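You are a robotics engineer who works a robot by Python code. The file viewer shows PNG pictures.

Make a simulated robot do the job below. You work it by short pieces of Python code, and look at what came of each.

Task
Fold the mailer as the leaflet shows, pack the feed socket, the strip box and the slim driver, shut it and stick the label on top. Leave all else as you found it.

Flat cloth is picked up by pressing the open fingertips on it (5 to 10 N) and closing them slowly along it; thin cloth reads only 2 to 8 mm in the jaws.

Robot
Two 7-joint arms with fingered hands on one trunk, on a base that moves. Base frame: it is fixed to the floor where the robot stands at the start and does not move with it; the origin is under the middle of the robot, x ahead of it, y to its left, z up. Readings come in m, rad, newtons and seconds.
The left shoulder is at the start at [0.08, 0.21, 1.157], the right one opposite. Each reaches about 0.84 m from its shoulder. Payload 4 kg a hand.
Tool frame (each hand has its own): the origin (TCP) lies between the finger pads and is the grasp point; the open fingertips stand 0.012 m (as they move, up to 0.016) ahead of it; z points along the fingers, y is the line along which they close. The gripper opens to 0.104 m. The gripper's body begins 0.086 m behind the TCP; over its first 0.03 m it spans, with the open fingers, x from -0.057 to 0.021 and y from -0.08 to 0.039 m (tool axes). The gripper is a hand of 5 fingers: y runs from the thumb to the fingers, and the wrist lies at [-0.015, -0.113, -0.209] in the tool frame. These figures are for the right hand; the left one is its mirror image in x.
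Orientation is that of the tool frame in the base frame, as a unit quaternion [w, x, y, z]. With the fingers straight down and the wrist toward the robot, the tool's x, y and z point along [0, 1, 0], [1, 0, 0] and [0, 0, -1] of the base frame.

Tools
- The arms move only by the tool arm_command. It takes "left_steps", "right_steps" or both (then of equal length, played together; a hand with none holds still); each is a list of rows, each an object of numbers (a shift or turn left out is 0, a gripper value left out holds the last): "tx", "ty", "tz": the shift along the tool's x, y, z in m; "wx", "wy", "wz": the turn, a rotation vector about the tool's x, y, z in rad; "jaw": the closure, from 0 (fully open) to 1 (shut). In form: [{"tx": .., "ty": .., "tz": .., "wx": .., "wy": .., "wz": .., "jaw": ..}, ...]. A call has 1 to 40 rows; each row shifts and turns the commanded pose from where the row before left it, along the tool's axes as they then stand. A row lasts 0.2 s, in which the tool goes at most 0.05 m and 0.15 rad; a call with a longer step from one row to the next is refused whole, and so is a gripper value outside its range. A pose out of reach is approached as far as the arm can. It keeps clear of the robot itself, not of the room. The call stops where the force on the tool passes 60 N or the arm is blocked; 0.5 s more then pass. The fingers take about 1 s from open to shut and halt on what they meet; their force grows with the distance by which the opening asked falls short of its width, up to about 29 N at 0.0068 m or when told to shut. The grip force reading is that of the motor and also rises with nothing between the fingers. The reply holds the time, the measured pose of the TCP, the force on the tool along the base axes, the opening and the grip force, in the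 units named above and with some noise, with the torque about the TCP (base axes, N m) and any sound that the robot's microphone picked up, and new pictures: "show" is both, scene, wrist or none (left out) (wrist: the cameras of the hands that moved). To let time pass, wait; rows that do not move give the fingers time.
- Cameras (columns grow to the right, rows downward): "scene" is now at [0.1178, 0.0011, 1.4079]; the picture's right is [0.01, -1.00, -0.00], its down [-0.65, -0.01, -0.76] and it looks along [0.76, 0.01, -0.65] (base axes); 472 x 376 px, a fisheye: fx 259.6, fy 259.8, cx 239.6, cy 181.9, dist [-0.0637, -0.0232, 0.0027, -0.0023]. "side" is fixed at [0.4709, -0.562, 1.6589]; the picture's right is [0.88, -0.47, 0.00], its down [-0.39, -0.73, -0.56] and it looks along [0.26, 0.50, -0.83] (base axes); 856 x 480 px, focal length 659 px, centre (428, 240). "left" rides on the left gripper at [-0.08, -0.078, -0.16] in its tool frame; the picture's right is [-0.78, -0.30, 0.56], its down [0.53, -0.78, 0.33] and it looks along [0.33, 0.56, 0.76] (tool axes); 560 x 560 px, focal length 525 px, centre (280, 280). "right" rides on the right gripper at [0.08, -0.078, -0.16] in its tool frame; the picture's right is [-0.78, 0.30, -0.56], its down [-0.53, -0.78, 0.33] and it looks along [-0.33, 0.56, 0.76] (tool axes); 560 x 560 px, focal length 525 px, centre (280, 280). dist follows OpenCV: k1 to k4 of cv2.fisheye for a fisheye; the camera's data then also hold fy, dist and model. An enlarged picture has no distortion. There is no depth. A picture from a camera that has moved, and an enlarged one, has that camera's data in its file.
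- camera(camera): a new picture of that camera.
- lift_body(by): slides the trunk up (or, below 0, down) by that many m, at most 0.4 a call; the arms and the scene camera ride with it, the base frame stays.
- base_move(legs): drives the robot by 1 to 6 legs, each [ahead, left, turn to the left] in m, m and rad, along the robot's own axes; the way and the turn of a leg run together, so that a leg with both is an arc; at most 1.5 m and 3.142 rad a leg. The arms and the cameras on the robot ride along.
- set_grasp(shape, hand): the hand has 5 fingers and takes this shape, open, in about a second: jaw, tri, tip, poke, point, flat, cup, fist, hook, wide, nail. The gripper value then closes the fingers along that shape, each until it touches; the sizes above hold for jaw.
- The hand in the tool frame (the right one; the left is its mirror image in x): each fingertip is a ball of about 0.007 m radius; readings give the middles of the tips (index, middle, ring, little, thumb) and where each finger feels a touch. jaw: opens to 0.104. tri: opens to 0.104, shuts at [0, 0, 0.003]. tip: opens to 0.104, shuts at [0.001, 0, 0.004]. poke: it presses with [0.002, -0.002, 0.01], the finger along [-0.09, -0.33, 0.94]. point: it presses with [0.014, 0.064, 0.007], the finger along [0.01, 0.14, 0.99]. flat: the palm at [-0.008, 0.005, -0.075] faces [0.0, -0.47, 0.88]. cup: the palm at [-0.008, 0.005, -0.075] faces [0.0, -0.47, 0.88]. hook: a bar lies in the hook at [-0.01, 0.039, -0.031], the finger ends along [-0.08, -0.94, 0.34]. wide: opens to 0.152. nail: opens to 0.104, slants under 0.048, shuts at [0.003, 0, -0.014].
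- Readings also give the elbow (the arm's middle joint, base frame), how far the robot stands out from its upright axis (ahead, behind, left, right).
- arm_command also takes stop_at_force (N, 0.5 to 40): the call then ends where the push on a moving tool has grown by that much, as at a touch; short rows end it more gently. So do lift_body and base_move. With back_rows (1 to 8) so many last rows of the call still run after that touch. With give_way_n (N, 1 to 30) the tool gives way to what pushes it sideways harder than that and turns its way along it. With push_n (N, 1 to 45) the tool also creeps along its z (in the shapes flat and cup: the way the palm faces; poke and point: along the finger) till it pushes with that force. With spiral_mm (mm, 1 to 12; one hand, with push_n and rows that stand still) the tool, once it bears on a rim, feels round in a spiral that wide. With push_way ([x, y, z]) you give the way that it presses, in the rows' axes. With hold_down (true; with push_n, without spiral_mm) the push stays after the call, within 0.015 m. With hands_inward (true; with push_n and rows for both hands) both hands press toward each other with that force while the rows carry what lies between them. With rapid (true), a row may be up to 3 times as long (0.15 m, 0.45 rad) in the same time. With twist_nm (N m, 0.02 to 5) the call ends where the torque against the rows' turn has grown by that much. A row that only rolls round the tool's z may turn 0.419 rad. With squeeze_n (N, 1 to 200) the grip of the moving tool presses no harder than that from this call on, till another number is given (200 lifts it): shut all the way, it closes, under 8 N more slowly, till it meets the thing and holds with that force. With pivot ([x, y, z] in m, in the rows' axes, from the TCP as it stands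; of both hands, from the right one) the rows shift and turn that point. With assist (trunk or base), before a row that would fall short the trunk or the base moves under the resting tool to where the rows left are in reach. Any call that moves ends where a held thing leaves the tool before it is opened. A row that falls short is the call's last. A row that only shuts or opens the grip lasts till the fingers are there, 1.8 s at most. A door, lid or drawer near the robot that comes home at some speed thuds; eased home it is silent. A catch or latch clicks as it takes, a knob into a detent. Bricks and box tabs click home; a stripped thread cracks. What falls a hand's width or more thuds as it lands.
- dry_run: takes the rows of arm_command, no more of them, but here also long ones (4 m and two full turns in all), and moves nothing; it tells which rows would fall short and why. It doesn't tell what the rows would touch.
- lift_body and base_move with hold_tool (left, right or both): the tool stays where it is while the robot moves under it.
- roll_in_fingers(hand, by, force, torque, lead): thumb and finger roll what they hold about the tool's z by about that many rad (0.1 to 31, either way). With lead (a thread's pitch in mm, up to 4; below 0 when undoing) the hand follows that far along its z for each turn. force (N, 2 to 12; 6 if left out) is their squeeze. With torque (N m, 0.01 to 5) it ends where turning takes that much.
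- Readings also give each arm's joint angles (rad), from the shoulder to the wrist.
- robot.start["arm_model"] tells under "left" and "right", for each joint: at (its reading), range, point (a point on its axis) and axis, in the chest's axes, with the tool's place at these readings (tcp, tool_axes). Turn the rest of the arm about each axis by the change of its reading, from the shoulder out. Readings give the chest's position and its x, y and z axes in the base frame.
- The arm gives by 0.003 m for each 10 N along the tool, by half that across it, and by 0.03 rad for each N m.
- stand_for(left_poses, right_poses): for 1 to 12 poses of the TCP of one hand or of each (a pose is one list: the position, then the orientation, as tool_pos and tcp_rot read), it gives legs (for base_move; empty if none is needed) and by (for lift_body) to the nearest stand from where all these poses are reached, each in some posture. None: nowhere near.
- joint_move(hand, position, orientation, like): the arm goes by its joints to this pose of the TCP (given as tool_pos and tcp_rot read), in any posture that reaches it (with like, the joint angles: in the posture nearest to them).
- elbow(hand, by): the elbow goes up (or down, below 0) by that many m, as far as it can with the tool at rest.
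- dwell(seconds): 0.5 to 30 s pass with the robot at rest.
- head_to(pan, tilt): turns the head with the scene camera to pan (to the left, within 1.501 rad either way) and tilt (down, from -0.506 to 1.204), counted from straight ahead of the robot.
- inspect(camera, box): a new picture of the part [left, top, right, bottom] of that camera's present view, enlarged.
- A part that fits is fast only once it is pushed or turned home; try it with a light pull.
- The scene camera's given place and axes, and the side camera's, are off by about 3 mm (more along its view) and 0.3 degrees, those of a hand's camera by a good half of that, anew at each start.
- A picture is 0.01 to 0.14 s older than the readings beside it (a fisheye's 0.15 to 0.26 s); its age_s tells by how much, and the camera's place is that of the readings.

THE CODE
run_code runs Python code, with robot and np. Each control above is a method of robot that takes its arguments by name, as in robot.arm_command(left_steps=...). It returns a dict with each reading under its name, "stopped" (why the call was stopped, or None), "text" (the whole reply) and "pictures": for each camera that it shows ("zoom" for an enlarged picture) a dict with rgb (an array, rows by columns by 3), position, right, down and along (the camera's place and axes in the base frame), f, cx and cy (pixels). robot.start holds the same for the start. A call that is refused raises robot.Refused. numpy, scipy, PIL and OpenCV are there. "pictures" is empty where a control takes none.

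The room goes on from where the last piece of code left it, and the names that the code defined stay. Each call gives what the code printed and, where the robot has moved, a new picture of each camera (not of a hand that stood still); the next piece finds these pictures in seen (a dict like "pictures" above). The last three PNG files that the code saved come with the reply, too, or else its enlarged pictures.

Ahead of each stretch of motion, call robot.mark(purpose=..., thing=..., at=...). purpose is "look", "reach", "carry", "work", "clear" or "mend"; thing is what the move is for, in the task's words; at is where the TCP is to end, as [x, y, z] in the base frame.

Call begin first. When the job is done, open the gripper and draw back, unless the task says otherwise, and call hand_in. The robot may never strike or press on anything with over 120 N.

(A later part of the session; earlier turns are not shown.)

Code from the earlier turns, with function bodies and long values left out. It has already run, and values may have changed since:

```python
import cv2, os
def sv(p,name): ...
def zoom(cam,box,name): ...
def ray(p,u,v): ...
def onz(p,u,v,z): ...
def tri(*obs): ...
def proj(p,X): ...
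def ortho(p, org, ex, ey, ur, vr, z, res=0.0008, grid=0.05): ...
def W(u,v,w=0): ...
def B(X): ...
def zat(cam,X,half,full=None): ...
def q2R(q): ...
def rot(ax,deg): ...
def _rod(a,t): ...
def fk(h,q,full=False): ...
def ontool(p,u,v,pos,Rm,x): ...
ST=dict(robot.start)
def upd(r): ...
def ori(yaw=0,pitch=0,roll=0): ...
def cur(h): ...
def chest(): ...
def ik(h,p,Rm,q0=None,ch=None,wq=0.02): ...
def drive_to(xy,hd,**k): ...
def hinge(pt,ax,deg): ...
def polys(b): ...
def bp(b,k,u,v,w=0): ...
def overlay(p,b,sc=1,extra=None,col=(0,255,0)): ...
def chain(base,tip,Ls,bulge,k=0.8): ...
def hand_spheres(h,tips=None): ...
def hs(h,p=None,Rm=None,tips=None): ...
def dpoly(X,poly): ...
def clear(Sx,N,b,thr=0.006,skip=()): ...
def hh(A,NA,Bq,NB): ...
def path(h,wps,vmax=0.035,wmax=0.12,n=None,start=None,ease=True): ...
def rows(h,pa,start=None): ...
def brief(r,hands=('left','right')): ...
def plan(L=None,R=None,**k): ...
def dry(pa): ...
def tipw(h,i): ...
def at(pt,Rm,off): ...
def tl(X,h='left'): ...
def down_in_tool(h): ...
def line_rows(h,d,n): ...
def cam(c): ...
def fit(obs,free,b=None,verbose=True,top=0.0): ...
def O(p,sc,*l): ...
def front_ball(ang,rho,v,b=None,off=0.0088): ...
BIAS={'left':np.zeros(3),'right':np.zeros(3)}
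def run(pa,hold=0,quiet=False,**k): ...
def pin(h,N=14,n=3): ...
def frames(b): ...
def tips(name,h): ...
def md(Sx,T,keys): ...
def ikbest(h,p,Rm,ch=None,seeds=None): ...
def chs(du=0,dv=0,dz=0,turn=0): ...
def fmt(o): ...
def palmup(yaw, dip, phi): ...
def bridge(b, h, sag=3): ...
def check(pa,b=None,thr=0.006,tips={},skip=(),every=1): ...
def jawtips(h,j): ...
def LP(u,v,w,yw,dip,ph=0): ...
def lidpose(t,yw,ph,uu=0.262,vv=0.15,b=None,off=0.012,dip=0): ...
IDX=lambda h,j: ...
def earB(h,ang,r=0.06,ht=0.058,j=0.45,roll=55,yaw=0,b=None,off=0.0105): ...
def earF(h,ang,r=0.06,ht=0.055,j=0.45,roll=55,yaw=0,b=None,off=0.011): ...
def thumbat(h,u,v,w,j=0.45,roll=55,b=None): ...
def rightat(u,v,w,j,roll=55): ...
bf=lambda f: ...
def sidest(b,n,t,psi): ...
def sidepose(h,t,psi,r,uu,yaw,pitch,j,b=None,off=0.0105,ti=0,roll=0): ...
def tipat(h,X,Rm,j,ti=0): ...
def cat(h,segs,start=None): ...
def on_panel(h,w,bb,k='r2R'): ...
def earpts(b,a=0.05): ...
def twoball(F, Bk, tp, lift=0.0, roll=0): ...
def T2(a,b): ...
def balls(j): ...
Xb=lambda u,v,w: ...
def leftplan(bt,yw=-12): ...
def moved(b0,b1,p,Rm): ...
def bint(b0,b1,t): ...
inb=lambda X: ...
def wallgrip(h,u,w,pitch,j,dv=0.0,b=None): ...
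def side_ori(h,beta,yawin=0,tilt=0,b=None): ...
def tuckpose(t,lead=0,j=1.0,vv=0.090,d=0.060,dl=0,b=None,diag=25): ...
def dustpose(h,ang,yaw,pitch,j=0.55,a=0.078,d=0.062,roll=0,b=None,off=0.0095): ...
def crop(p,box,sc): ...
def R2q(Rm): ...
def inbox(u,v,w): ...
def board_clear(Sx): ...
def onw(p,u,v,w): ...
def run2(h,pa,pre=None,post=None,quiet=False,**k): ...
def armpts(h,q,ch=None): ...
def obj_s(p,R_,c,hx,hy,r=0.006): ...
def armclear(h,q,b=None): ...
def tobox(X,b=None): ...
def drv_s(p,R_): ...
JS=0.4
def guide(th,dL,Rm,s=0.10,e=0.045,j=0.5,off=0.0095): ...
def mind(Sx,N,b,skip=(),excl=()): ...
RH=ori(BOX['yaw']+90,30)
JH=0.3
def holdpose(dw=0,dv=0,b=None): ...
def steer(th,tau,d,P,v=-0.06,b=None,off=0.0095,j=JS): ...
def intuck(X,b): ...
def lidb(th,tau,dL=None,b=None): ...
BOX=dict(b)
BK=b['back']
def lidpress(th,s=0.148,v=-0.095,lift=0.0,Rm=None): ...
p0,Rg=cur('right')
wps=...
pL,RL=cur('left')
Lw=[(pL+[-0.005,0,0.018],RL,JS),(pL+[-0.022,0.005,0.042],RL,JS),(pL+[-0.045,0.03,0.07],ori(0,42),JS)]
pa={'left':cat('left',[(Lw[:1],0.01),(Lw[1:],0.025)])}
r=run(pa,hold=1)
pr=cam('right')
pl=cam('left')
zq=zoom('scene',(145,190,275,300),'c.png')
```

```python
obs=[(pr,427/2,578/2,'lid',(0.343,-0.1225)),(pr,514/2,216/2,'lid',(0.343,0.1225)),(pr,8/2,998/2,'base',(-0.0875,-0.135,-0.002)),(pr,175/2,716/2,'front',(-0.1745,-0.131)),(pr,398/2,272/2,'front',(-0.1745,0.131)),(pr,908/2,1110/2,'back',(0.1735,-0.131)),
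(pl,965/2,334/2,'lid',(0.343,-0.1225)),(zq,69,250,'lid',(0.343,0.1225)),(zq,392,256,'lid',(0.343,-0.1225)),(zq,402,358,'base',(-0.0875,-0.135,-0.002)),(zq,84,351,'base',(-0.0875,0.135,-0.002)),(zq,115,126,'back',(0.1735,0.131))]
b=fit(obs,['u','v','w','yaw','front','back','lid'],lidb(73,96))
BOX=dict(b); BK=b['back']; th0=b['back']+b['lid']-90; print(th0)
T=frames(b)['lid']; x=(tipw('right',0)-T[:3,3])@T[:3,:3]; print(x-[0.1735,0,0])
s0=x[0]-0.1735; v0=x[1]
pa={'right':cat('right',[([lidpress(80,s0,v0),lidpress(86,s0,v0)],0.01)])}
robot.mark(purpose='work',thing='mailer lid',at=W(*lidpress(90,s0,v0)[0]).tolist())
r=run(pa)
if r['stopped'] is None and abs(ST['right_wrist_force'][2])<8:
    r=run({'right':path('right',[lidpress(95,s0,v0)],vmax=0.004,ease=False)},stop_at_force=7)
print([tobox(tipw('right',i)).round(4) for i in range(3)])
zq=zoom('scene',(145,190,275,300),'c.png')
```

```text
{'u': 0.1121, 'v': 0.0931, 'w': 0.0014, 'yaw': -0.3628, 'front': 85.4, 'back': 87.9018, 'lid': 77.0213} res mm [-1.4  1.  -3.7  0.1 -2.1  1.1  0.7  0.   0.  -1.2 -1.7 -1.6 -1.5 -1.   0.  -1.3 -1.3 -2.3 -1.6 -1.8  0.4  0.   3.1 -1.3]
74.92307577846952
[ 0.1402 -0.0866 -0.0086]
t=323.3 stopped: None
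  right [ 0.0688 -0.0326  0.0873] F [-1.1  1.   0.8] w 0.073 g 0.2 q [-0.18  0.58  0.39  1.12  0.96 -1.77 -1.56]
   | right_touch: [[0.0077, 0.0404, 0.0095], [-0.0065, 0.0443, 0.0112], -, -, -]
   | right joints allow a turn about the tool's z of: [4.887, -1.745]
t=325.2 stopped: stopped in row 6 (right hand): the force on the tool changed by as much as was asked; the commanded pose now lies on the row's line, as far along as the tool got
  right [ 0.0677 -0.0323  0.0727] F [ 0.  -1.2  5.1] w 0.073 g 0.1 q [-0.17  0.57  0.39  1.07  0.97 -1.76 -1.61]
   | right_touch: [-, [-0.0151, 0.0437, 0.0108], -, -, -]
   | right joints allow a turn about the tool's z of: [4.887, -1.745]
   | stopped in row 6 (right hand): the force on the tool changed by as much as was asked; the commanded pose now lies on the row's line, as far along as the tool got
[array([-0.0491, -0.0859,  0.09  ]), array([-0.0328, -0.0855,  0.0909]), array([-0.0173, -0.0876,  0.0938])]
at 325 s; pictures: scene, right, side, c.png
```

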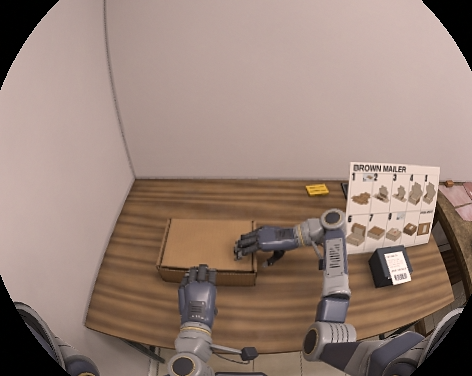

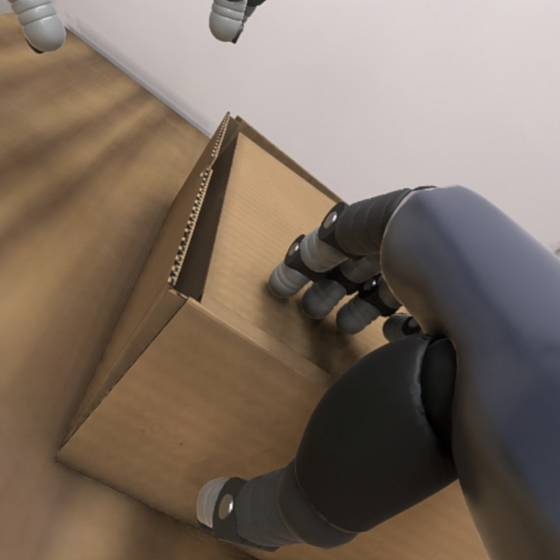

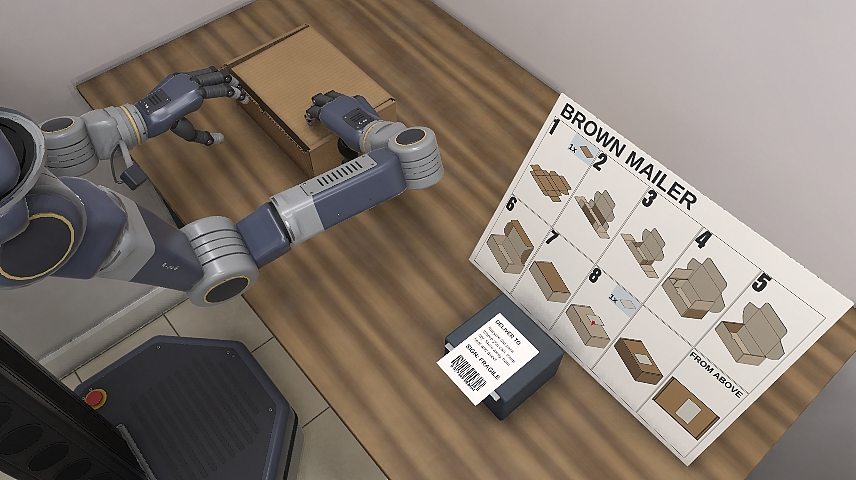

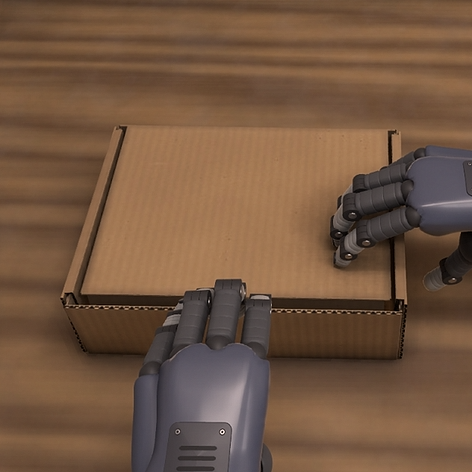

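```python
p0,Rg=cur('right'); BIAS['right']=np.array([0,0,-0.0015])
pa={'right':cat('right',[([(p0+[0,0,0.012],RH,JH)],0.005),([(p0+[-0.005,-0.02,0.045],ori(84,30),JH)],0.02)])}
robot.mark(purpose='clear',thing='mailer lid',at=W(*pa['right'][-1][0]).tolist())
r=run(pa)
zq=zoom('scene',(145,190,275,300),'a.png')
zs_=zoom('side',(205,10,415,190),'b.png')
```

```text
t=326.8 stopped: None
  right [ 0.0641 -0.0507  0.1179] F [0.3 0.3 1.3] w 0.0725 g 0.1 q [-0.18  0.52  0.42  1.33  0.98 -1.78 -1.4 ]
   | right joints allow a turn about the tool's z of: [4.887, -2.094]
at 327 s; pictures: scene, right, side, a.png, b.png
```

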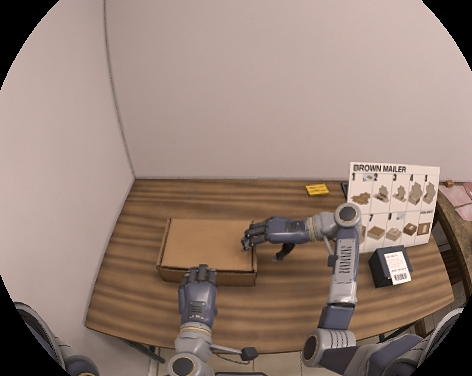

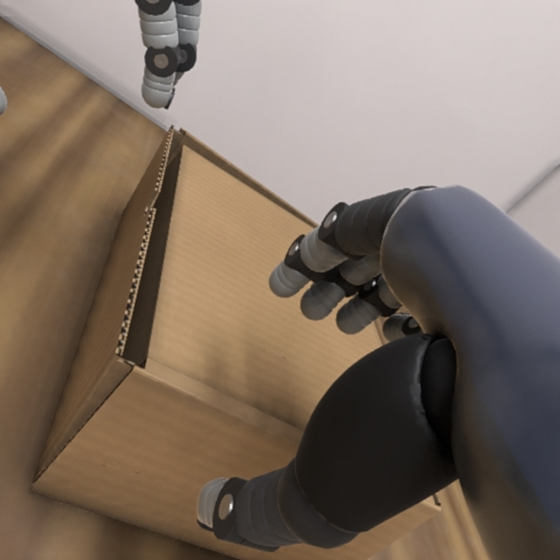

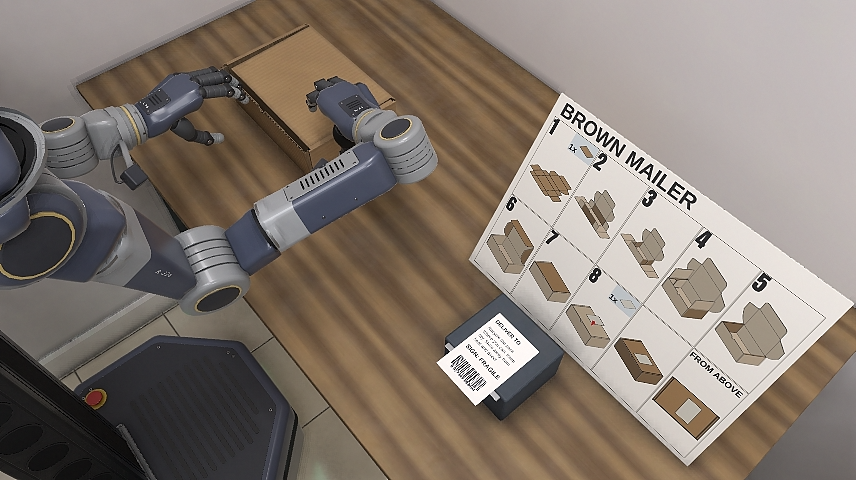

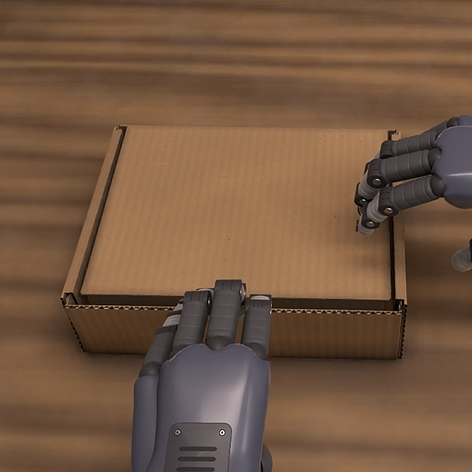

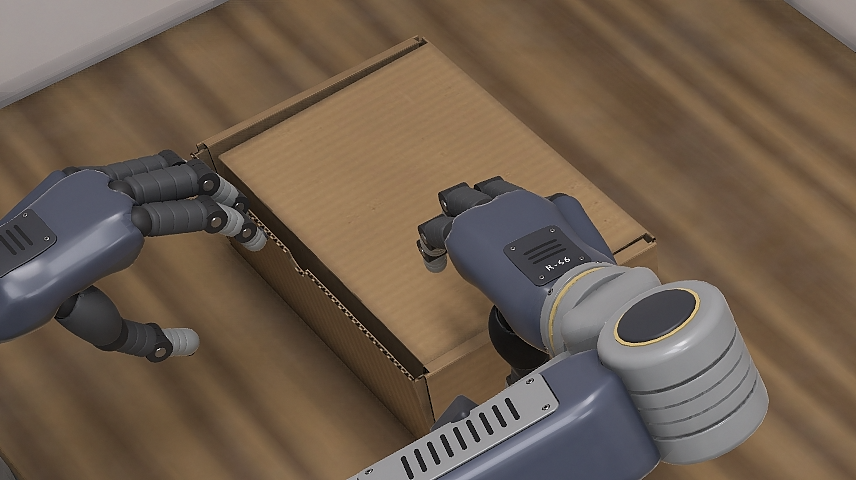

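```python
zL=zoom('side',(425,290,575,425),'a.png')
zF=zoom('side',(635,355,745,465),'b.png')
zL2=zoom('scene',(360,235,425,300),'c.png')
```

```text
at 327 s; pictures: a.png, b.png, c.png
```

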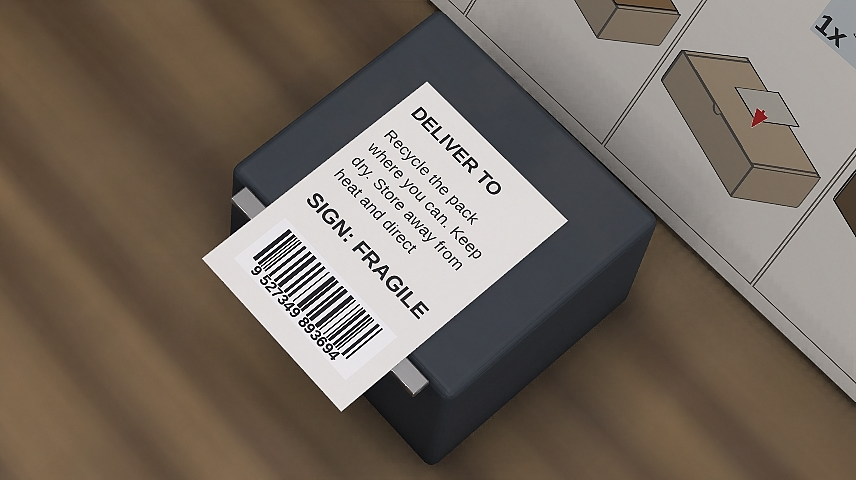

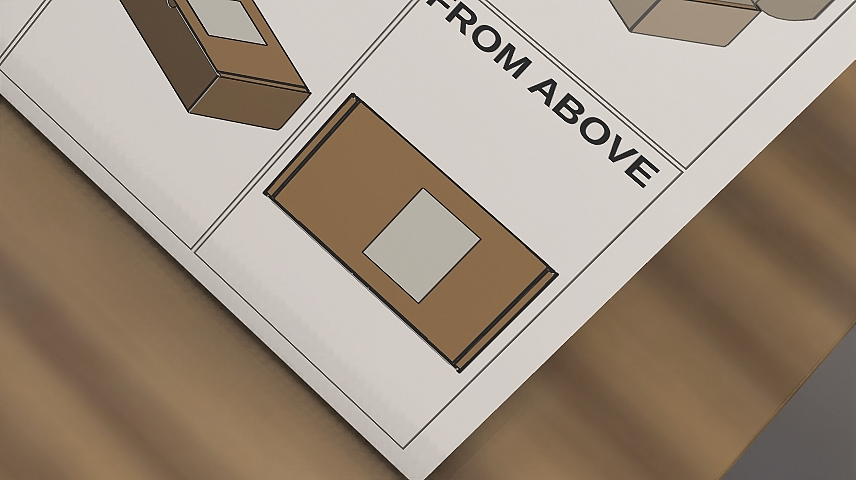

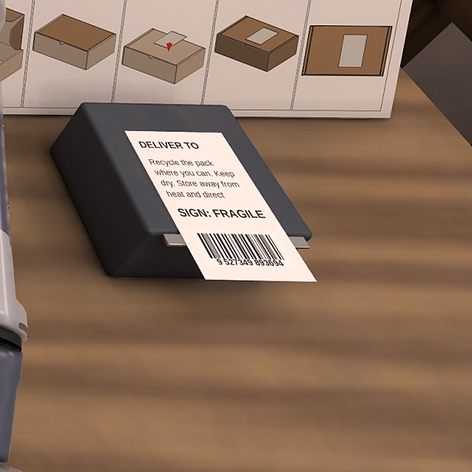

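```python
src=np.float32([[353,93],[559,275],[460,373],[263,193]]); dst=np.float32([[0.088,0.1355],[0.088,-0.1355],[-0.088,-0.1355],[-0.088,0.1355]])
Hm=cv2.getPerspectiveTransform(src,dst)
Lq=cv2.perspectiveTransform(np.float32([[[423,187],[481,239],[418,303],[362,251]]]),Hm)[0]; print(Lq.round(4),Lq.mean(0))
cor=[]
for a,c in [((427,82),(124,131)),((568,221),(220,133)),((341,412),(317,282)),((202,258),(204,279))]:
    X,e=tri((zL,*a),(zL2,*c)); cor.append(B(X)); print(B(X).round(4),np.round(e,4),onw(zL,*a,0.0745).round(4))
print('bar',[onw(zL,*q,0.0725).round(4) for q in [(232,198),(247,188),(417,393),(429,381)]],'printer top',[onw(zL,*q,0.072).round(4) for q in [(234,175),(443,397),(655,222)]],'foot',onw(zL,431,465,0).round(4))
lc=[]
for a,c in [((220,156),(83,292)),((431,44),(127,126)),((649,233),(386,129))]:
    X,e=tri((zs_,*a),(zq,*c)); lc.append(B(X)); print('lid',B(X).round(4),np.round(e,4),tobox(B(X)).round(4))
```

```text
[[ 0.0576  0.0194]
 [ 0.0572 -0.0575]
 [-0.0574 -0.0571]
 [-0.0563  0.0198]] [ 0.0003 -0.0188]
[ 0.0563 -0.4441  0.0738] [0.0008 0.0008] [ 0.0569 -0.4441  0.0745]
[ 0.0556 -0.5199  0.0734] [0.0009 0.0009] [ 0.0561 -0.5199  0.0745]
[-0.0589 -0.5189  0.0747] [0.0011 0.0011] [-0.0578 -0.5186  0.0745]
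[-0.0575 -0.4426  0.074 ] [0.0009 0.0009] [-0.0567 -0.4425  0.0745]
bar [array([-0.0317, -0.431 ,  0.0725]), array([-0.0248, -0.4316,  0.0725]), array([-0.0319, -0.5307,  0.0725]), array([-0.0255, -0.5303,  0.0725])] printer top [array([-0.0247, -0.4243,  0.072 ]), array([-0.0257, -0.5377,  0.072 ]), array([ 0.0815, -0.5407,  0.072 ])] foot [-0.024  -0.5393  0.    ]
lid [0.0341 0.2152 0.0795] [0.0003 0.0003] [-0.0787  0.1216  0.0781]
lid [0.2067 0.217  0.0815] [0.0002 0.0002] [0.0939 0.1245 0.0801]
lid [ 0.203  -0.0312  0.0843] [0.0002 0.0002] [ 0.0917 -0.1237  0.0829]
at 327 s; pictures: none, as the robot has not moved
```

```python
BOX=lidb(92,91); BOX['w']=0.001
LAB=np.array([-0.0008,-0.4813,0.0742]); LYAW=-0.7
def labR(yaw,tilt,lyaw): return rot([0,0,1],lyaw)@rot([0,1,0],tilt)@ori(yaw,90)
def boxdist(Sx,lo,hi): d=np.maximum(np.maximum(np.array(lo)-Sx[:,:3],Sx[:,:3]-np.array(hi)),0); return float((np.linalg.norm(d,axis=1)-Sx[:,3]).min())
def arms(h,q,ch=None):
    P_=armpts(h,q,ch); return np.array([[*(P_[3]*(1-t)+P_[5]*t),0.052] for t in np.linspace(0,1,10)]+[[*(P_[1]*(1-t)+P_[3]*t),0.058] for t in np.linspace(0,1,8)])
def env(Sx): return dict(cab=round(boxdist(Sx,(-1,-1.2,-1),(-0.37,-0.47,0.15)),3),tab=round(boxdist(Sx,(-0.188,-0.8,-0.04),(0.5,0.47,0)),3),prn=round(boxdist(Sx,(-0.025,-0.541,0),(0.082,-0.422,0.072)),3),bar=round(boxdist(Sx,(-0.032,-0.531,0.069),(-0.024,-0.431,0.073)),3))
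gL=np.array([-0.046,-0.4805,0.0742])
for yaw in (0,-15,-25,-35):
  for tilt in (22,30):
    Rm=labR(yaw,tilt,LYAW); o=ikbest('right',gL,Rm); Sx=np.vstack([hs('right',gL,Rm,jawtips('right',1))[0],arms('right',o[0])])
    print(yaw,tilt,'pick',fmt(o),env(Sx))
    Rp_=labR(yaw,tilt,BOX['yaw']); pp_=bp(BOX,'base',0.06-0.102*np.cos(np.radians(tilt)),-0.018,0.085+0.102*np.sin(np.radians(tilt))); o=ikbest('right',pp_,Rp_); H_=hs('right',pp_,Rp_,jawtips('right',1))
    print('      place',fmt(o),env(np.vstack([H_[0],arms('right',o[0])]))['tab'],mind(*H_,BOX))
```

```text
0 22 pick [ 0.29  0.59  1.91  1.17  1.   -1.98 -2.03] e=0.000/0.00 el=[-0.18 -0.24  0.18] {'cab': 0.035, 'tab': 0.032, 'prn': 0.009, 'bar': 0.003}
      place [-1.06  0.19  0.13  1.21  1.12  1.02 -1.2 ] e=0.000/0.00 el=[-0.34 -0.18  0.13] 0.045 ['front/th1:15', 'lid/th1:19']
0 30 pick [ 0.33  0.08  1.08  1.31  1.66 -1.42 -1.82] e=0.000/0.00 el=[-0.33 -0.2   0.13] {'cab': 0.029, 'tab': 0.054, 'prn': 0.008, 'bar': 0.002}
      place [-1.1   0.2   0.19  1.36  1.37  0.92 -1.46] e=0.000/0.00 el=[-0.34 -0.17  0.13] 0.088 ['lid/th2:35', 'front/th1:36']
-15 22 pick [ 0.51 -0.13  0.62  1.32  2.18 -1.11 -2.24] e=0.000/0.00 el=[-0.4  -0.17  0.13] {'cab': 0.04, 'tab': 0.029, 'prn': 0.008, 'bar': 0.001}
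      place [-1.29  0.37  0.41  1.01  1.05  1.24 -1.34] e=0.000/0.00 el=[-0.34 -0.12  0.14] 0.044 ['front/th1:15', 'lid/th1:18']
-15 30 pick [ 0.52 -0.16  0.61  1.45  2.   -0.99 -2.1 ] e=0.000/0.00 el=[-0.4  -0.17  0.13] {'cab': 0.038, 'tab': 0.051, 'prn': 0.007, 'bar': 0.0}
      place [-1.38  0.39  0.55  1.17  1.19  1.11 -1.56] e=0.000/0.00 el=[-0.35 -0.11  0.14] 0.089 ['lid/th2:34', 'front/th1:35']
-25 22 pick [ 0.68 -0.21  0.35  1.38  2.38 -0.95 -2.51] e=0.000/0.00 el=[-0.41 -0.16  0.14] {'cab': 0.061, 'tab': 0.016, 'prn': 0.007, 'bar': 0.001}
      place [-1.32  0.52  0.54  0.82  0.93  1.39 -1.37] e=0.000/0.00 el=[-0.33 -0.08  0.16] 0.039 ['front/th1:14', 'lid/th1:17']
-25 30 pick [ 0.7  -0.24  0.34  1.51  2.18 -0.82 -2.36] e=0.000/0.00 el=[-0.42 -0.15  0.14] {'cab': 0.059, 'tab': 0.036, 'prn': 0.006, 'bar': -0.0}
      place [-1.4   0.53  0.65  0.98  1.03  1.25 -1.58] e=0.000/0.00 el=[-0.34 -0.07  0.16] 0.083 ['lid/th2:34', 'front/th1:35']
-35 22 pick [ 0.89 -0.25  0.08  1.4   2.57 -0.87 -2.81] e=0.000/0.00 el=[-0.41 -0.14  0.14] {'cab': 0.092, 'tab': 0.006, 'prn': 0.007, 'bar': 0.0}
      place [-1.24  0.69  0.55  0.55  0.86  1.58 -1.39] e=0.000/0.00 el=[-0.31 -0.04  0.18] 0.033 ['front/th1:13', 'lid/th1:16']
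-35 30 pick [ 0.93 -0.29  0.06  1.53  2.37 -0.72 -2.68] e=0.000/0.00 el=[-0.41 -0.13  0.14] {'cab': 0.09, 'tab': 0.022, 'prn': 0.006, 'bar': -0.001}
      place [-1.34  0.68  0.68  0.75  0.91  1.42 -1.59] e=0.000/0.00 el=[-0.32 -0.04  0.18] 0.074 ['lid/th2:33', 'front/th1:34']
at 327 s; pictures: none, as the robot has not moved
```

```python
YL,TL=-20,26
RLB=labR(YL,TL,LYAW); JL=0.72
gL=np.array([-0.0465,-0.4805,0.0742])+RLB@np.array([0,0,0.0])
p0,Rg=cur('right')
pre=gL+np.array([-0.022,0.012,0.003])
wps=[(np.array([0.04,-0.15,0.15]),ori(55,30),0.4),(np.array([-0.01,-0.28,0.145]),ori(15,42),0.55),(np.array([-0.065,-0.39,0.105]),ori(-14,57,-5),0.68),(pre,RLB,JL)]
pa=plan(R=wps,vmax=0.04,wmax=0.135)
q=np.array(ST['right_joint angles'])
def labdist(Sx): return round(boxdist(Sx,(-0.058,-0.52,0.074),(0.056,-0.443,0.0745)),3)
for p,R_,j in pa['right']+[(gL,RLB,JL)]:
    o=ik('right',p,R_,q0=q); q=o[0]; H_=hs('right',p,R_,jawtips('right',j)); Sx=np.vstack([H_[0],arms('right',q)])
    print(p.round(3),fmt(o),env(Sx),labdist(Sx),clear(*H_,BOX,0.02,('table',)))
dry({'right':pa['right']+[(gL,RLB,JL)]})
H_=hs('right',gL,RLB,jawtips('right',0.99)); m=np.char.startswith(H_[1],'th'); print('thumb-bar',env(H_[0][m]))
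```

```text
[ 0.061 -0.064  0.124] [-0.17  0.49  0.44  1.39  0.98 -1.77 -1.37] e=0.000/0.00 el=[-0.23 -0.18  0.15] {'cab': 0.252, 'tab': 0.093, 'prn': 0.184, 'bar': 0.19} 0.198 []
[ 0.056 -0.09   0.135] [-0.16  0.43  0.49  1.52  0.99 -1.75 -1.29] e=0.000/0.00 el=[-0.25 -0.19  0.15] {'cab': 0.244, 'tab': 0.1, 'prn': 0.176, 'bar': 0.182} 0.189 []
[ 0.049 -0.116  0.145] [-0.14  0.36  0.53  1.65  1.   -1.72 -1.22] e=0.000/0.00 el=[-0.27 -0.19  0.14] {'cab': 0.236, 'tab': 0.102, 'prn': 0.174, 'bar': 0.178} 0.182 []
[ 0.043 -0.141  0.15 ] [-0.13  0.29  0.57  1.75  1.   -1.67 -1.16] e=0.000/0.00 el=[-0.29 -0.19  0.13] {'cab': 0.229, 'tab': 0.108, 'prn': 0.173, 'bar': 0.176} 0.178 []
[ 0.035 -0.165  0.15 ] [-0.12  0.2   0.61  1.83  1.04 -1.59 -1.13] e=0.000/0.00 el=[-0.31 -0.19  0.13] {'cab': 0.215, 'tab': 0.121, 'prn': 0.169, 'bar': 0.17} 0.17 []
[ 0.027 -0.189  0.15 ] [-0.11  0.1   0.65  1.9   1.09 -1.48 -1.12] e=0.000/0.00 el=[-0.34 -0.2   0.13] {'cab': 0.195, 'tab': 0.12, 'prn': 0.168, 'bar': 0.168} 0.164 []
[ 0.019 -0.211  0.149] [-0.09 -0.02  0.66  1.95  1.16 -1.35 -1.12] e=0.000/0.00 el=[-0.38 -0.2   0.13] {'cab': 0.176, 'tab': 0.119, 'prn': 0.168, 'bar': 0.171} 0.163 []
[ 0.01  -0.234  0.148] [-0.05 -0.13  0.65  1.99  1.22 -1.21 -1.12] e=0.000/0.00 el=[-0.41 -0.2   0.13] {'cab': 0.159, 'tab': 0.117, 'prn': 0.164, 'bar': 0.167} 0.165 []
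[-0.    -0.257  0.147] [-0.01 -0.24  0.63  2.02  1.29 -1.06 -1.14] e=0.000/0.00 el=[-0.44 -0.2   0.14] {'cab': 0.146, 'tab': 0.116, 'prn': 0.152, 'bar': 0.16} 0.16 []
[-0.01  -0.281  0.145] [ 0.05 -0.33  0.6   2.04  1.36 -0.93 -1.18] e=0.000/0.00 el=[-0.47 -0.19  0.15] {'cab': 0.136, 'tab': 0.115, 'prn': 0.136, 'bar': 0.143} 0.153 []
[-0.024 -0.304  0.14 ] [ 0.14 -0.43  0.54  2.04  1.51 -0.79 -1.34] e=0.000/0.00 el=[-0.49 -0.18  0.16] {'cab': 0.124, 'tab': 0.11, 'prn': 0.117, 'bar': 0.124} 0.132 []
[-0.039 -0.328  0.132] [ 0.26 -0.5   0.46  2.01  1.7  -0.71 -1.57] e=0.000/0.00 el=[-0.51 -0.16  0.17] {'cab': 0.103, 'tab': 0.102, 'prn': 0.097, 'bar': 0.103} 0.11 []
[-0.054 -0.353  0.12 ] [ 0.42 -0.53  0.39  1.94  1.89 -0.7  -1.82] e=0.000/0.00 el=[-0.5  -0.14  0.18] {'cab': 0.089, 'tab': 0.09, 'prn': 0.077, 'bar': 0.08} 0.086 []
[-0.064 -0.38   0.109] [ 0.56 -0.52  0.32  1.86  2.05 -0.72 -2.03] e=0.000/0.00 el=[-0.49 -0.12  0.18] {'cab': 0.083, 'tab': 0.077, 'prn': 0.06, 'bar': 0.06} 0.059 []
[-0.067 -0.412  0.097] [ 0.63 -0.44  0.34  1.73  2.15 -0.8  -2.16] e=0.000/0.00 el=[-0.47 -0.12  0.16] {'cab': 0.068, 'tab': 0.064, 'prn': 0.044, 'bar': 0.041} 0.029 []
[-0.068 -0.449  0.084] [ 0.66 -0.33  0.4   1.57  2.19 -0.93 -2.25] e=0.000/0.00 el=[-0.44 -0.13  0.15] {'cab': 0.044, 'tab': 0.05, 'prn': 0.034, 'bar': 0.028} 0.014 []
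[-0.068 -0.468  0.077] [ 0.67 -0.26  0.44  1.48  2.2  -0.99 -2.29] e=0.000/0.00 el=[-0.42 -0.15  0.14] {'cab': 0.034, 'tab': 0.043, 'prn': 0.029, 'bar': 0.024} 0.013 []
[-0.046 -0.48   0.074] [ 0.66 -0.19  0.43  1.42  2.17 -0.97 -2.29] e=0.000/0.00 el=[-0.41 -0.16  0.14] {'cab': 0.047, 'tab': 0.032, 'prn': 0.013, 'bar': 0.011} 0.01 []
dry: every row is in reach
right fingertips at the last pose, as now bent (base frame): [[0.687, -0.281, 0.892], [0.685, -0.298, 0.893], [0.68, -0.313, 0.898], [0.667, -0.326, 0.906], [0.647, -0.295, 0.813]]
thumb-bar {'cab': 0.231, 'tab': 0.052, 'prn': 0.015, 'bar': 0.009}
at 327 s; pictures: scene, side
```

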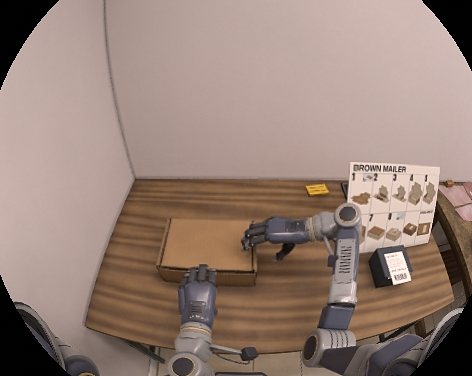

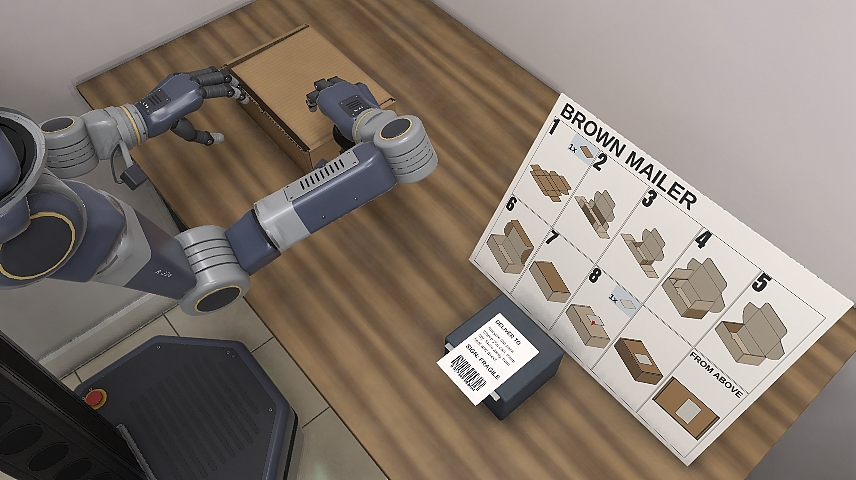

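```python
RLP=ori(-85,0); JLP=0.55
Lw=[(np.array([0.0,0.10,0.165]),ori(-20,30),0.45),(np.array([0.10,0.14,0.17]),ori(-58,12),0.52),(np.array([0.165,0.13,0.155]),RLP,JLP)]
full=pa['right']; k=15
pb={'right':full[:k],'left':path('left',Lw,n=k)}
check(pb,thr=0.02,skip=('table',),every=3); dry(pb)
q=np.array(ST['left_joint angles'])
for p,R_,j in pb['left'][2::3]:
    o=ik('left',p,R_,q0=q); q=o[0]; print(fmt(o))
```

```text
0 ('r', [0.061, -0.064, 0.124], []) ('l', [-0.04, 0.074, 0.134], []) idx2-idx2:98 
3 ('r', [0.043, -0.141, 0.15], []) ('l', [0.0, 0.1, 0.165], []) idx2-idx2:173 
6 ('r', [0.019, -0.211, 0.149], []) ('l', [0.048, 0.125, 0.169], []) idx2-idx2:268 
9 ('r', [-0.01, -0.281, 0.145], []) ('l', [0.098, 0.14, 0.17], []) idx1-idx2:367 
12 ('r', [-0.054, -0.353, 0.12], []) ('l', [0.143, 0.137, 0.162], []) idx1-idx1:455 
14 ('r', [-0.067, -0.412, 0.097], []) ('l', [0.165, 0.13, 0.155], []) idx1-cam:504 
dry: every row is in reach
left fingertips at the last pose, as now bent (base frame): [[0.741, 0.312, 0.933], [0.757, 0.317, 0.933], [0.772, 0.321, 0.937], [0.788, 0.324, 0.949], [0.723, 0.387, 0.934]]
right fingertips at the last pose, as now bent (base frame): [[0.655, -0.22, 0.913], [0.653, -0.236, 0.914], [0.65, -0.252, 0.918], [0.638, -0.266, 0.926], [0.608, -0.232, 0.837]]
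[-0.57 -0.39  0.17  2.28 -0.22 -0.7   0.28] e=0.000/0.00 el=[-0.46  0.28  0.16]
[-0.29  0.06  0.39  2.12  0.57 -1.27 -0.58] e=0.000/0.00 el=[-0.36  0.2   0.13]
[-0.07  0.48  0.34  1.74  0.65 -1.7  -0.9 ] e=0.000/0.00 el=[-0.23  0.19  0.15]
[ 0.01  0.78  0.21  1.3   0.62 -1.84 -1.15] e=0.000/0.00 el=[-0.15  0.21  0.2 ]
[ 0.03  1.02  0.1   0.87  0.58 -1.83 -1.39] e=0.000/0.00 el=[-0.11  0.21  0.25]
at 327 s; pictures: scene, side
```

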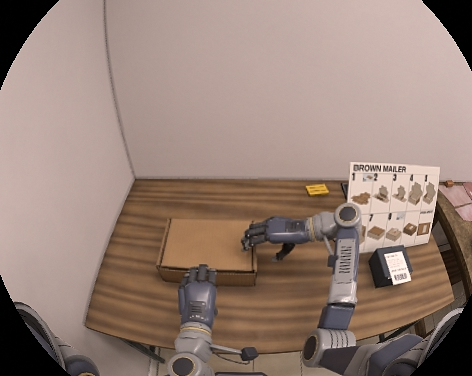

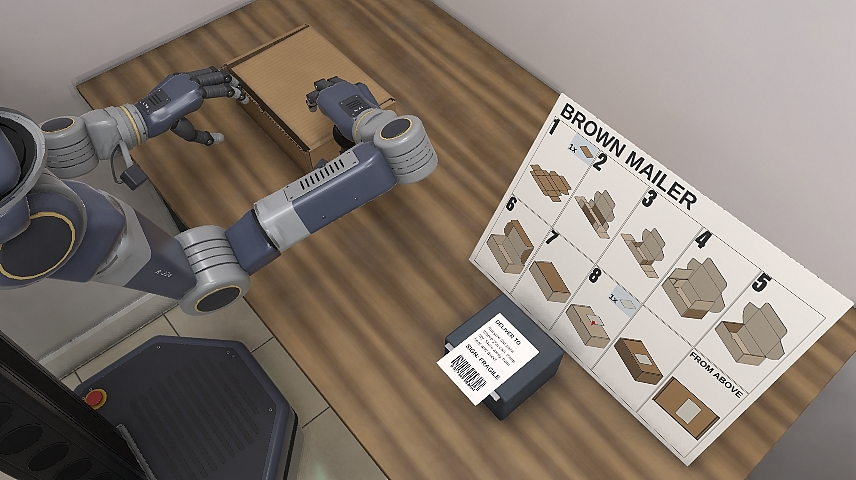

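```python
robot.mark(purpose='reach',thing='label',at=W(*gL).tolist())
r=run(pb)
q=np.array(ST['right_joint angles']); print(B(ST['right_elbow']))
for p,R_,j in full[k:]+[(gL,RLB,JL)]:
    o=ik('right',p,R_,q0=q); q=o[0]; H_=hs('right',p,R_,jawtips('right',j)); Sx=np.vstack([H_[0],arms('right',q)]); print(p.round(3),fmt(o),env(Sx))
pc=cam('scene'); sv(overlay(pc,None,2,extra=[(-0.37,-0.47,0.15,0.004),(-0.37,-0.6,0.15,0.004),(-0.30,-0.47,0.15,0.002)]),'a.png')
pr=cam('right'); sv(overlay(pr,None,2,extra=[(*c,0.001) for c in cor]),'b.png')
```

```text
t=331.3 stopped: None
  right [-0.0663 -0.4121  0.0955] F [ 0.3 -0.3 -0.2] w 0.0313 g 0.1 q [ 0.34 -0.5   0.48  1.73  2.36 -0.7  -2.28]
  left [0.1655 0.1274 0.1561] F [-0.9  0.4  1.1] w 0.0473 g 0.1 q [-0.08  1.03  0.36  0.89  0.35 -1.88 -1.48]
   | left joints allow a turn about the tool's z of: [0.698, -3.665]
   | right joints allow a turn about the tool's z of: [0.0, -5.061]
[-0.5002 -0.1504  0.1723]
[-0.068 -0.449  0.084] [ 0.35 -0.39  0.56  1.57  2.38 -0.83 -2.35] e=0.000/0.00 el=[-0.47 -0.16  0.15] {'cab': 0.044, 'tab': 0.05, 'prn': 0.034, 'bar': 0.028}
[-0.068 -0.468  0.077] [ 0.35 -0.32  0.63  1.48  2.36 -0.91 -2.37] e=0.000/0.00 el=[-0.45 -0.16  0.15] {'cab': 0.034, 'tab': 0.043, 'prn': 0.029, 'bar': 0.024}
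[-0.046 -0.48   0.074] [ 0.33 -0.23  0.66  1.43  2.3  -0.9  -2.35] e=0.000/0.00 el=[-0.43 -0.17  0.14] {'cab': 0.047, 'tab': 0.032, 'prn': 0.013, 'bar': 0.011}
at 331 s; pictures: scene, right, left, side, a.png, b.png
```

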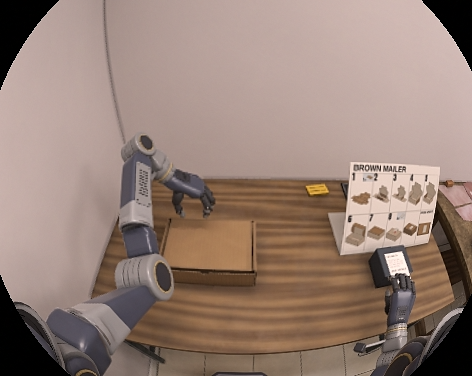

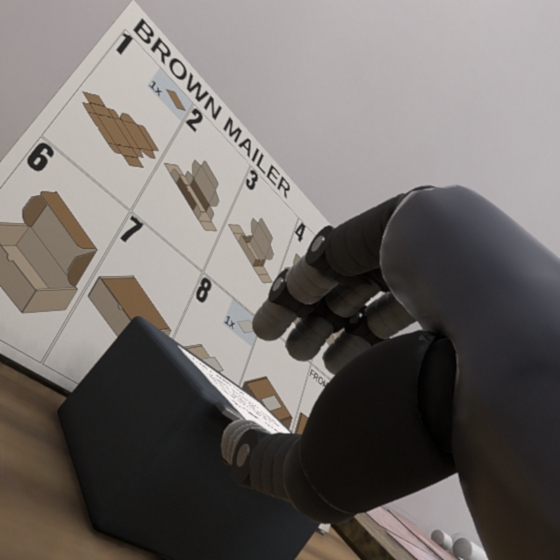

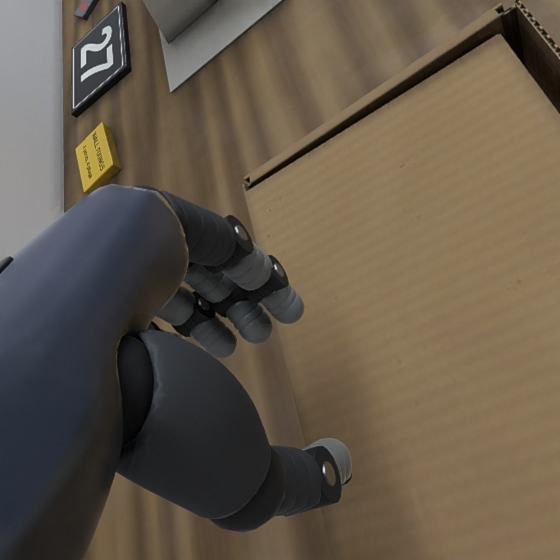

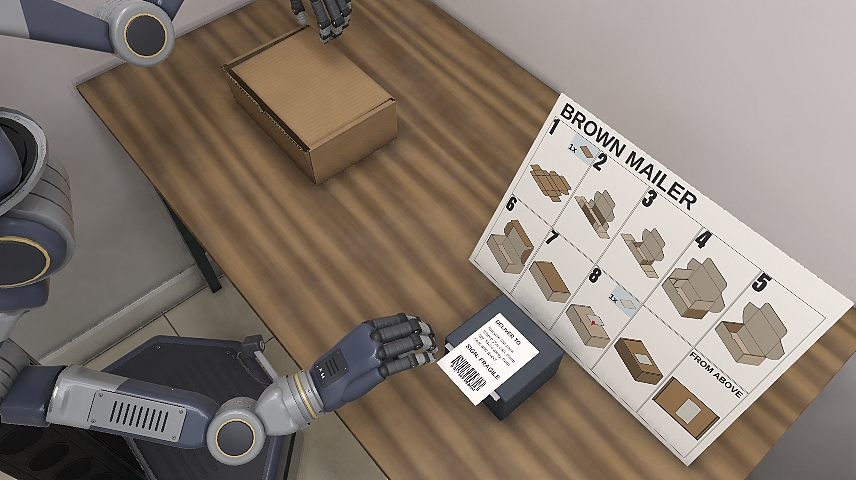

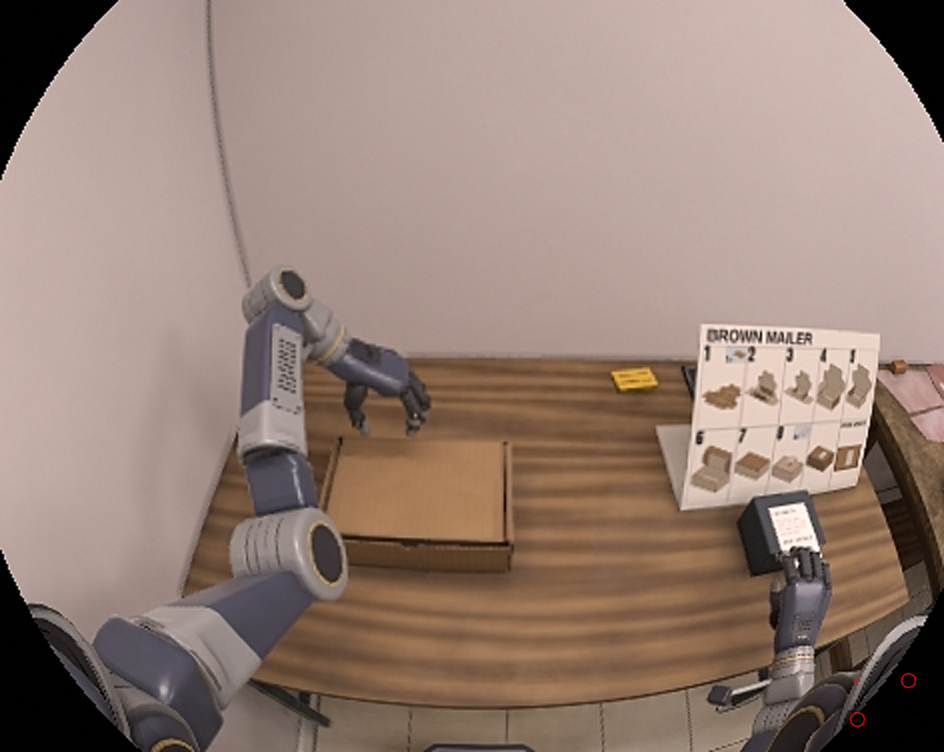

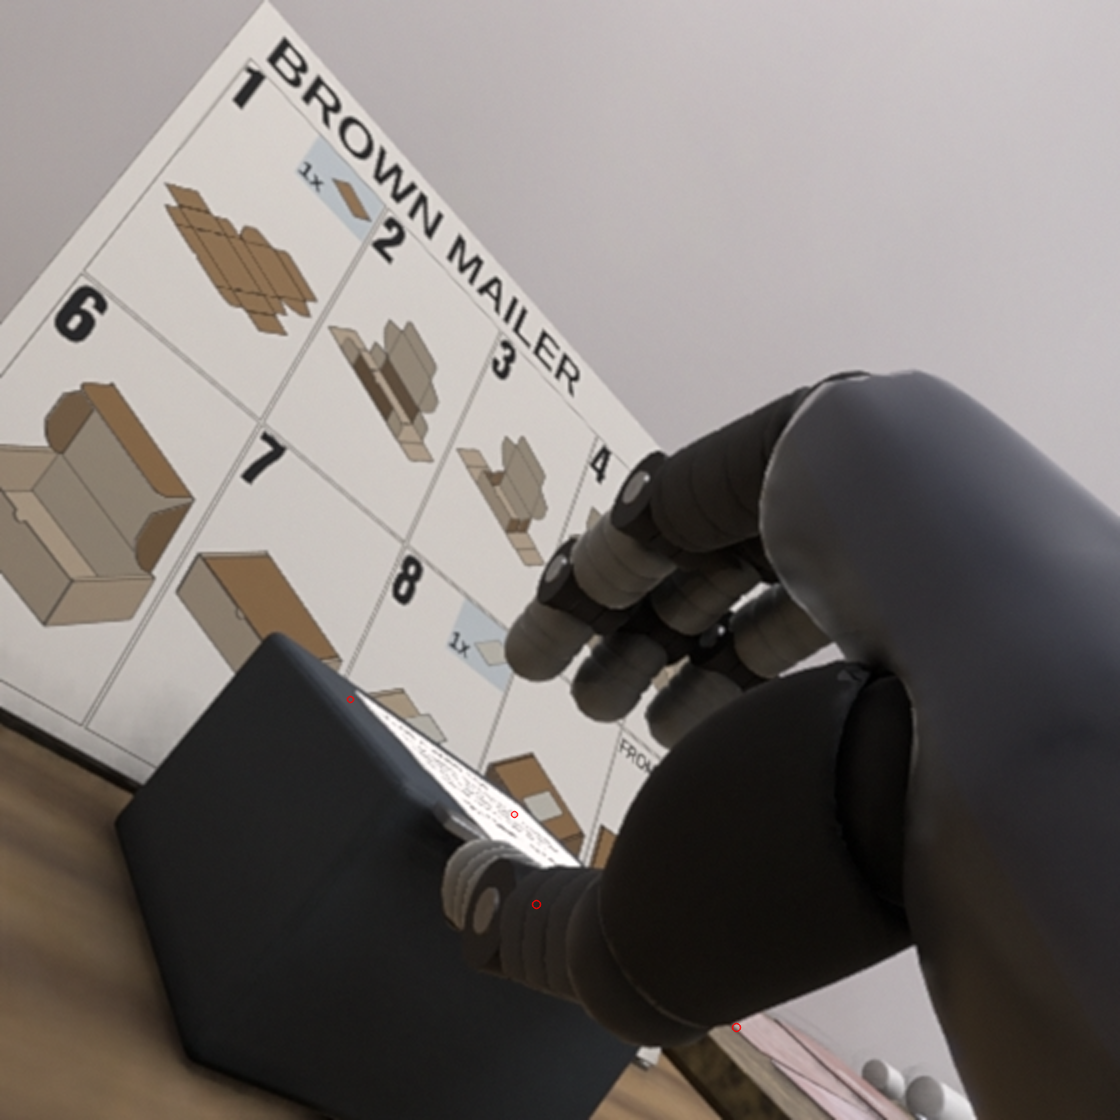

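```python
gL=np.array([-0.0455,-0.4805,0.0755])
pa={'right':cat('right',[([(np.array([-0.066,-0.455,0.080]),RLB,JL)],0.022,0.1),([(gL+[-0.008,0.006,0.0],RLB,JL),(gL,RLB,JL)],0.011)])}
for p,R_,j in pa['right']:
    H_=hs('right',p,R_,jawtips('right',j)); print(p.round(3),labdist(H_[0]),env(H_[0]))
r=run(pa)
print([tipw('right',i).round(4) for i in range(5)],B(ST['right_elbow']))
z=zoom('right',(150,260,390,500),'a.png')
zL=zoom('side',(405,290,575,435),'b.png')
```

```text
[-0.066 -0.426  0.09 ] 0.017 {'cab': 0.058, 'tab': 0.057, 'prn': 0.037, 'bar': 0.033}
[-0.066 -0.441  0.085] 0.012 {'cab': 0.051, 'tab': 0.051, 'prn': 0.033, 'bar': 0.028}
[-0.066 -0.455  0.08 ] 0.014 {'cab': 0.045, 'tab': 0.045, 'prn': 0.029, 'bar': 0.024}
[-0.062 -0.463  0.078] 0.013 {'cab': 0.042, 'tab': 0.041, 'prn': 0.025, 'bar': 0.02}
[-0.058 -0.47   0.076] 0.011 {'cab': 0.042, 'tab': 0.038, 'prn': 0.021, 'bar': 0.016}
[-0.052 -0.476  0.076] 0.011 {'cab': 0.044, 'tab': 0.035, 'prn': 0.017, 'bar': 0.013}
[-0.046 -0.48   0.076] 0.011 {'cab': 0.048, 'tab': 0.034, 'prn': 0.014, 'bar': 0.012}
t=333.1 stopped: None
  right [-0.0458 -0.4802  0.0771] F [ 0.1 -0.7  0.1] w 0.0296 g 0.0 q [ 0.33 -0.24  0.66  1.44  2.31 -0.9  -2.35]
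   | right joints allow a turn about the tool's z of: [1.745, -1.745]
[array([-0.0308, -0.4763,  0.0944]), array([-0.0365, -0.4929,  0.0973]), array([-0.0442, -0.5056,  0.1007]), array([-0.058 , -0.5154,  0.1108]), array([-0.0532, -0.4808,  0.0563])] [-0.4304 -0.1734  0.1397]
at 333 s; pictures: scene, right, side, a.png, b.png
```

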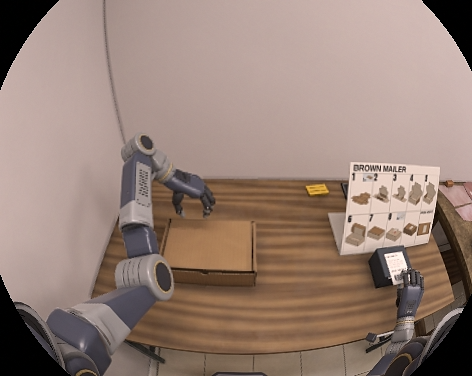

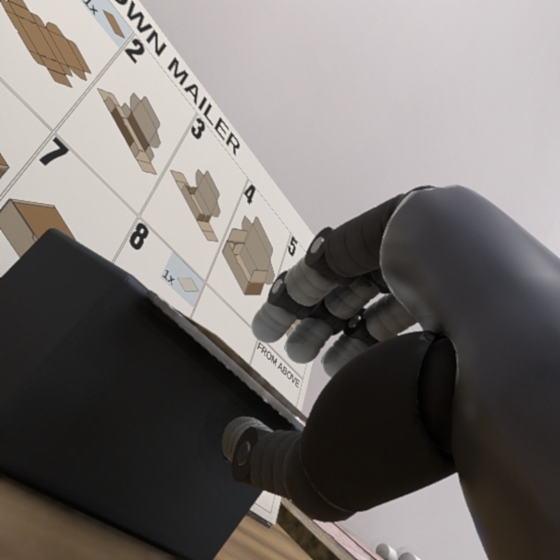

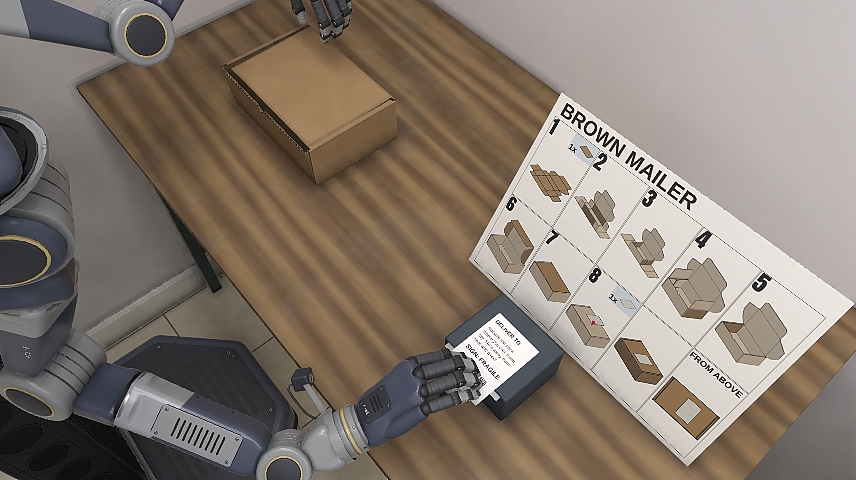

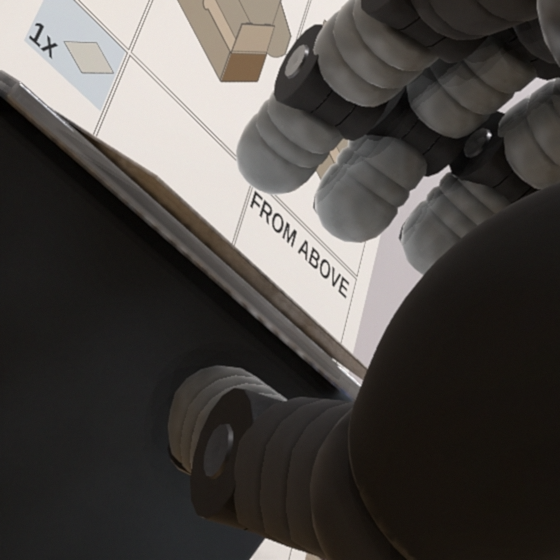

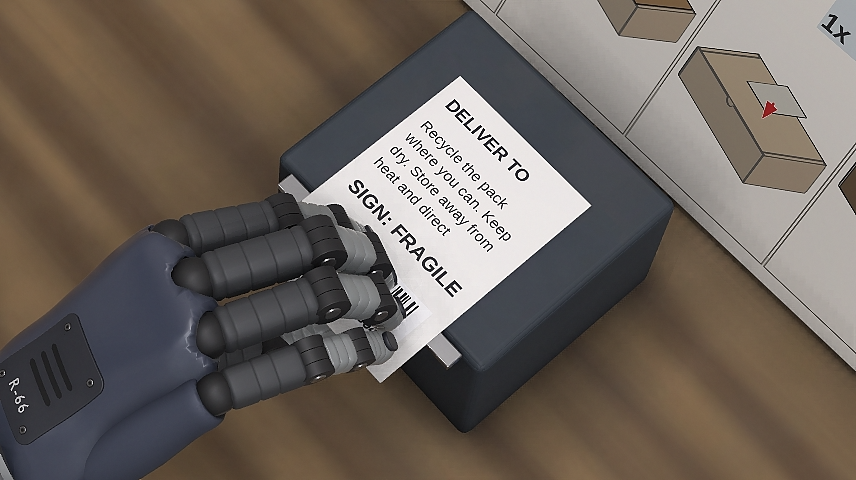

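```python
r=run2('right',None,pre=1.0,squeeze_n=7); print(ST['right_fingertips'])
z=zoom('right',(150,260,390,500),'a.png')
zL=zoom('side',(405,290,575,435),'b.png')
```

```text
t=334.6 stopped: None
  right [-0.0464 -0.4802  0.077 ] F [-0.5  0.3  2.1] w 0.0 g 6.7 q [ 0.33 -0.24  0.66  1.44  2.31 -0.89 -2.35]
   | left_mean force: [-0.2, -0.22, 0.13]
   | right_mean force: [-0.34, -0.13, 0.32]
   | right_touch: [[0.0066, 0.0022, 0.0079], -, -, -, [-0.0006, -0.0055, -0.0047]]
   | right joints allow a turn about the tool's z of: [1.745, -1.745]
[[0.0063, 0.0059, 0.0041], [-0.0111, 0.0053, 0.0031], [-0.0271, 0.0014, -0.0005], [-0.0431, 0.0025, -0.012], [0.0, -0.0092, 0.0029]]
at 335 s; pictures: scene, right, side, a.png, b.png
```

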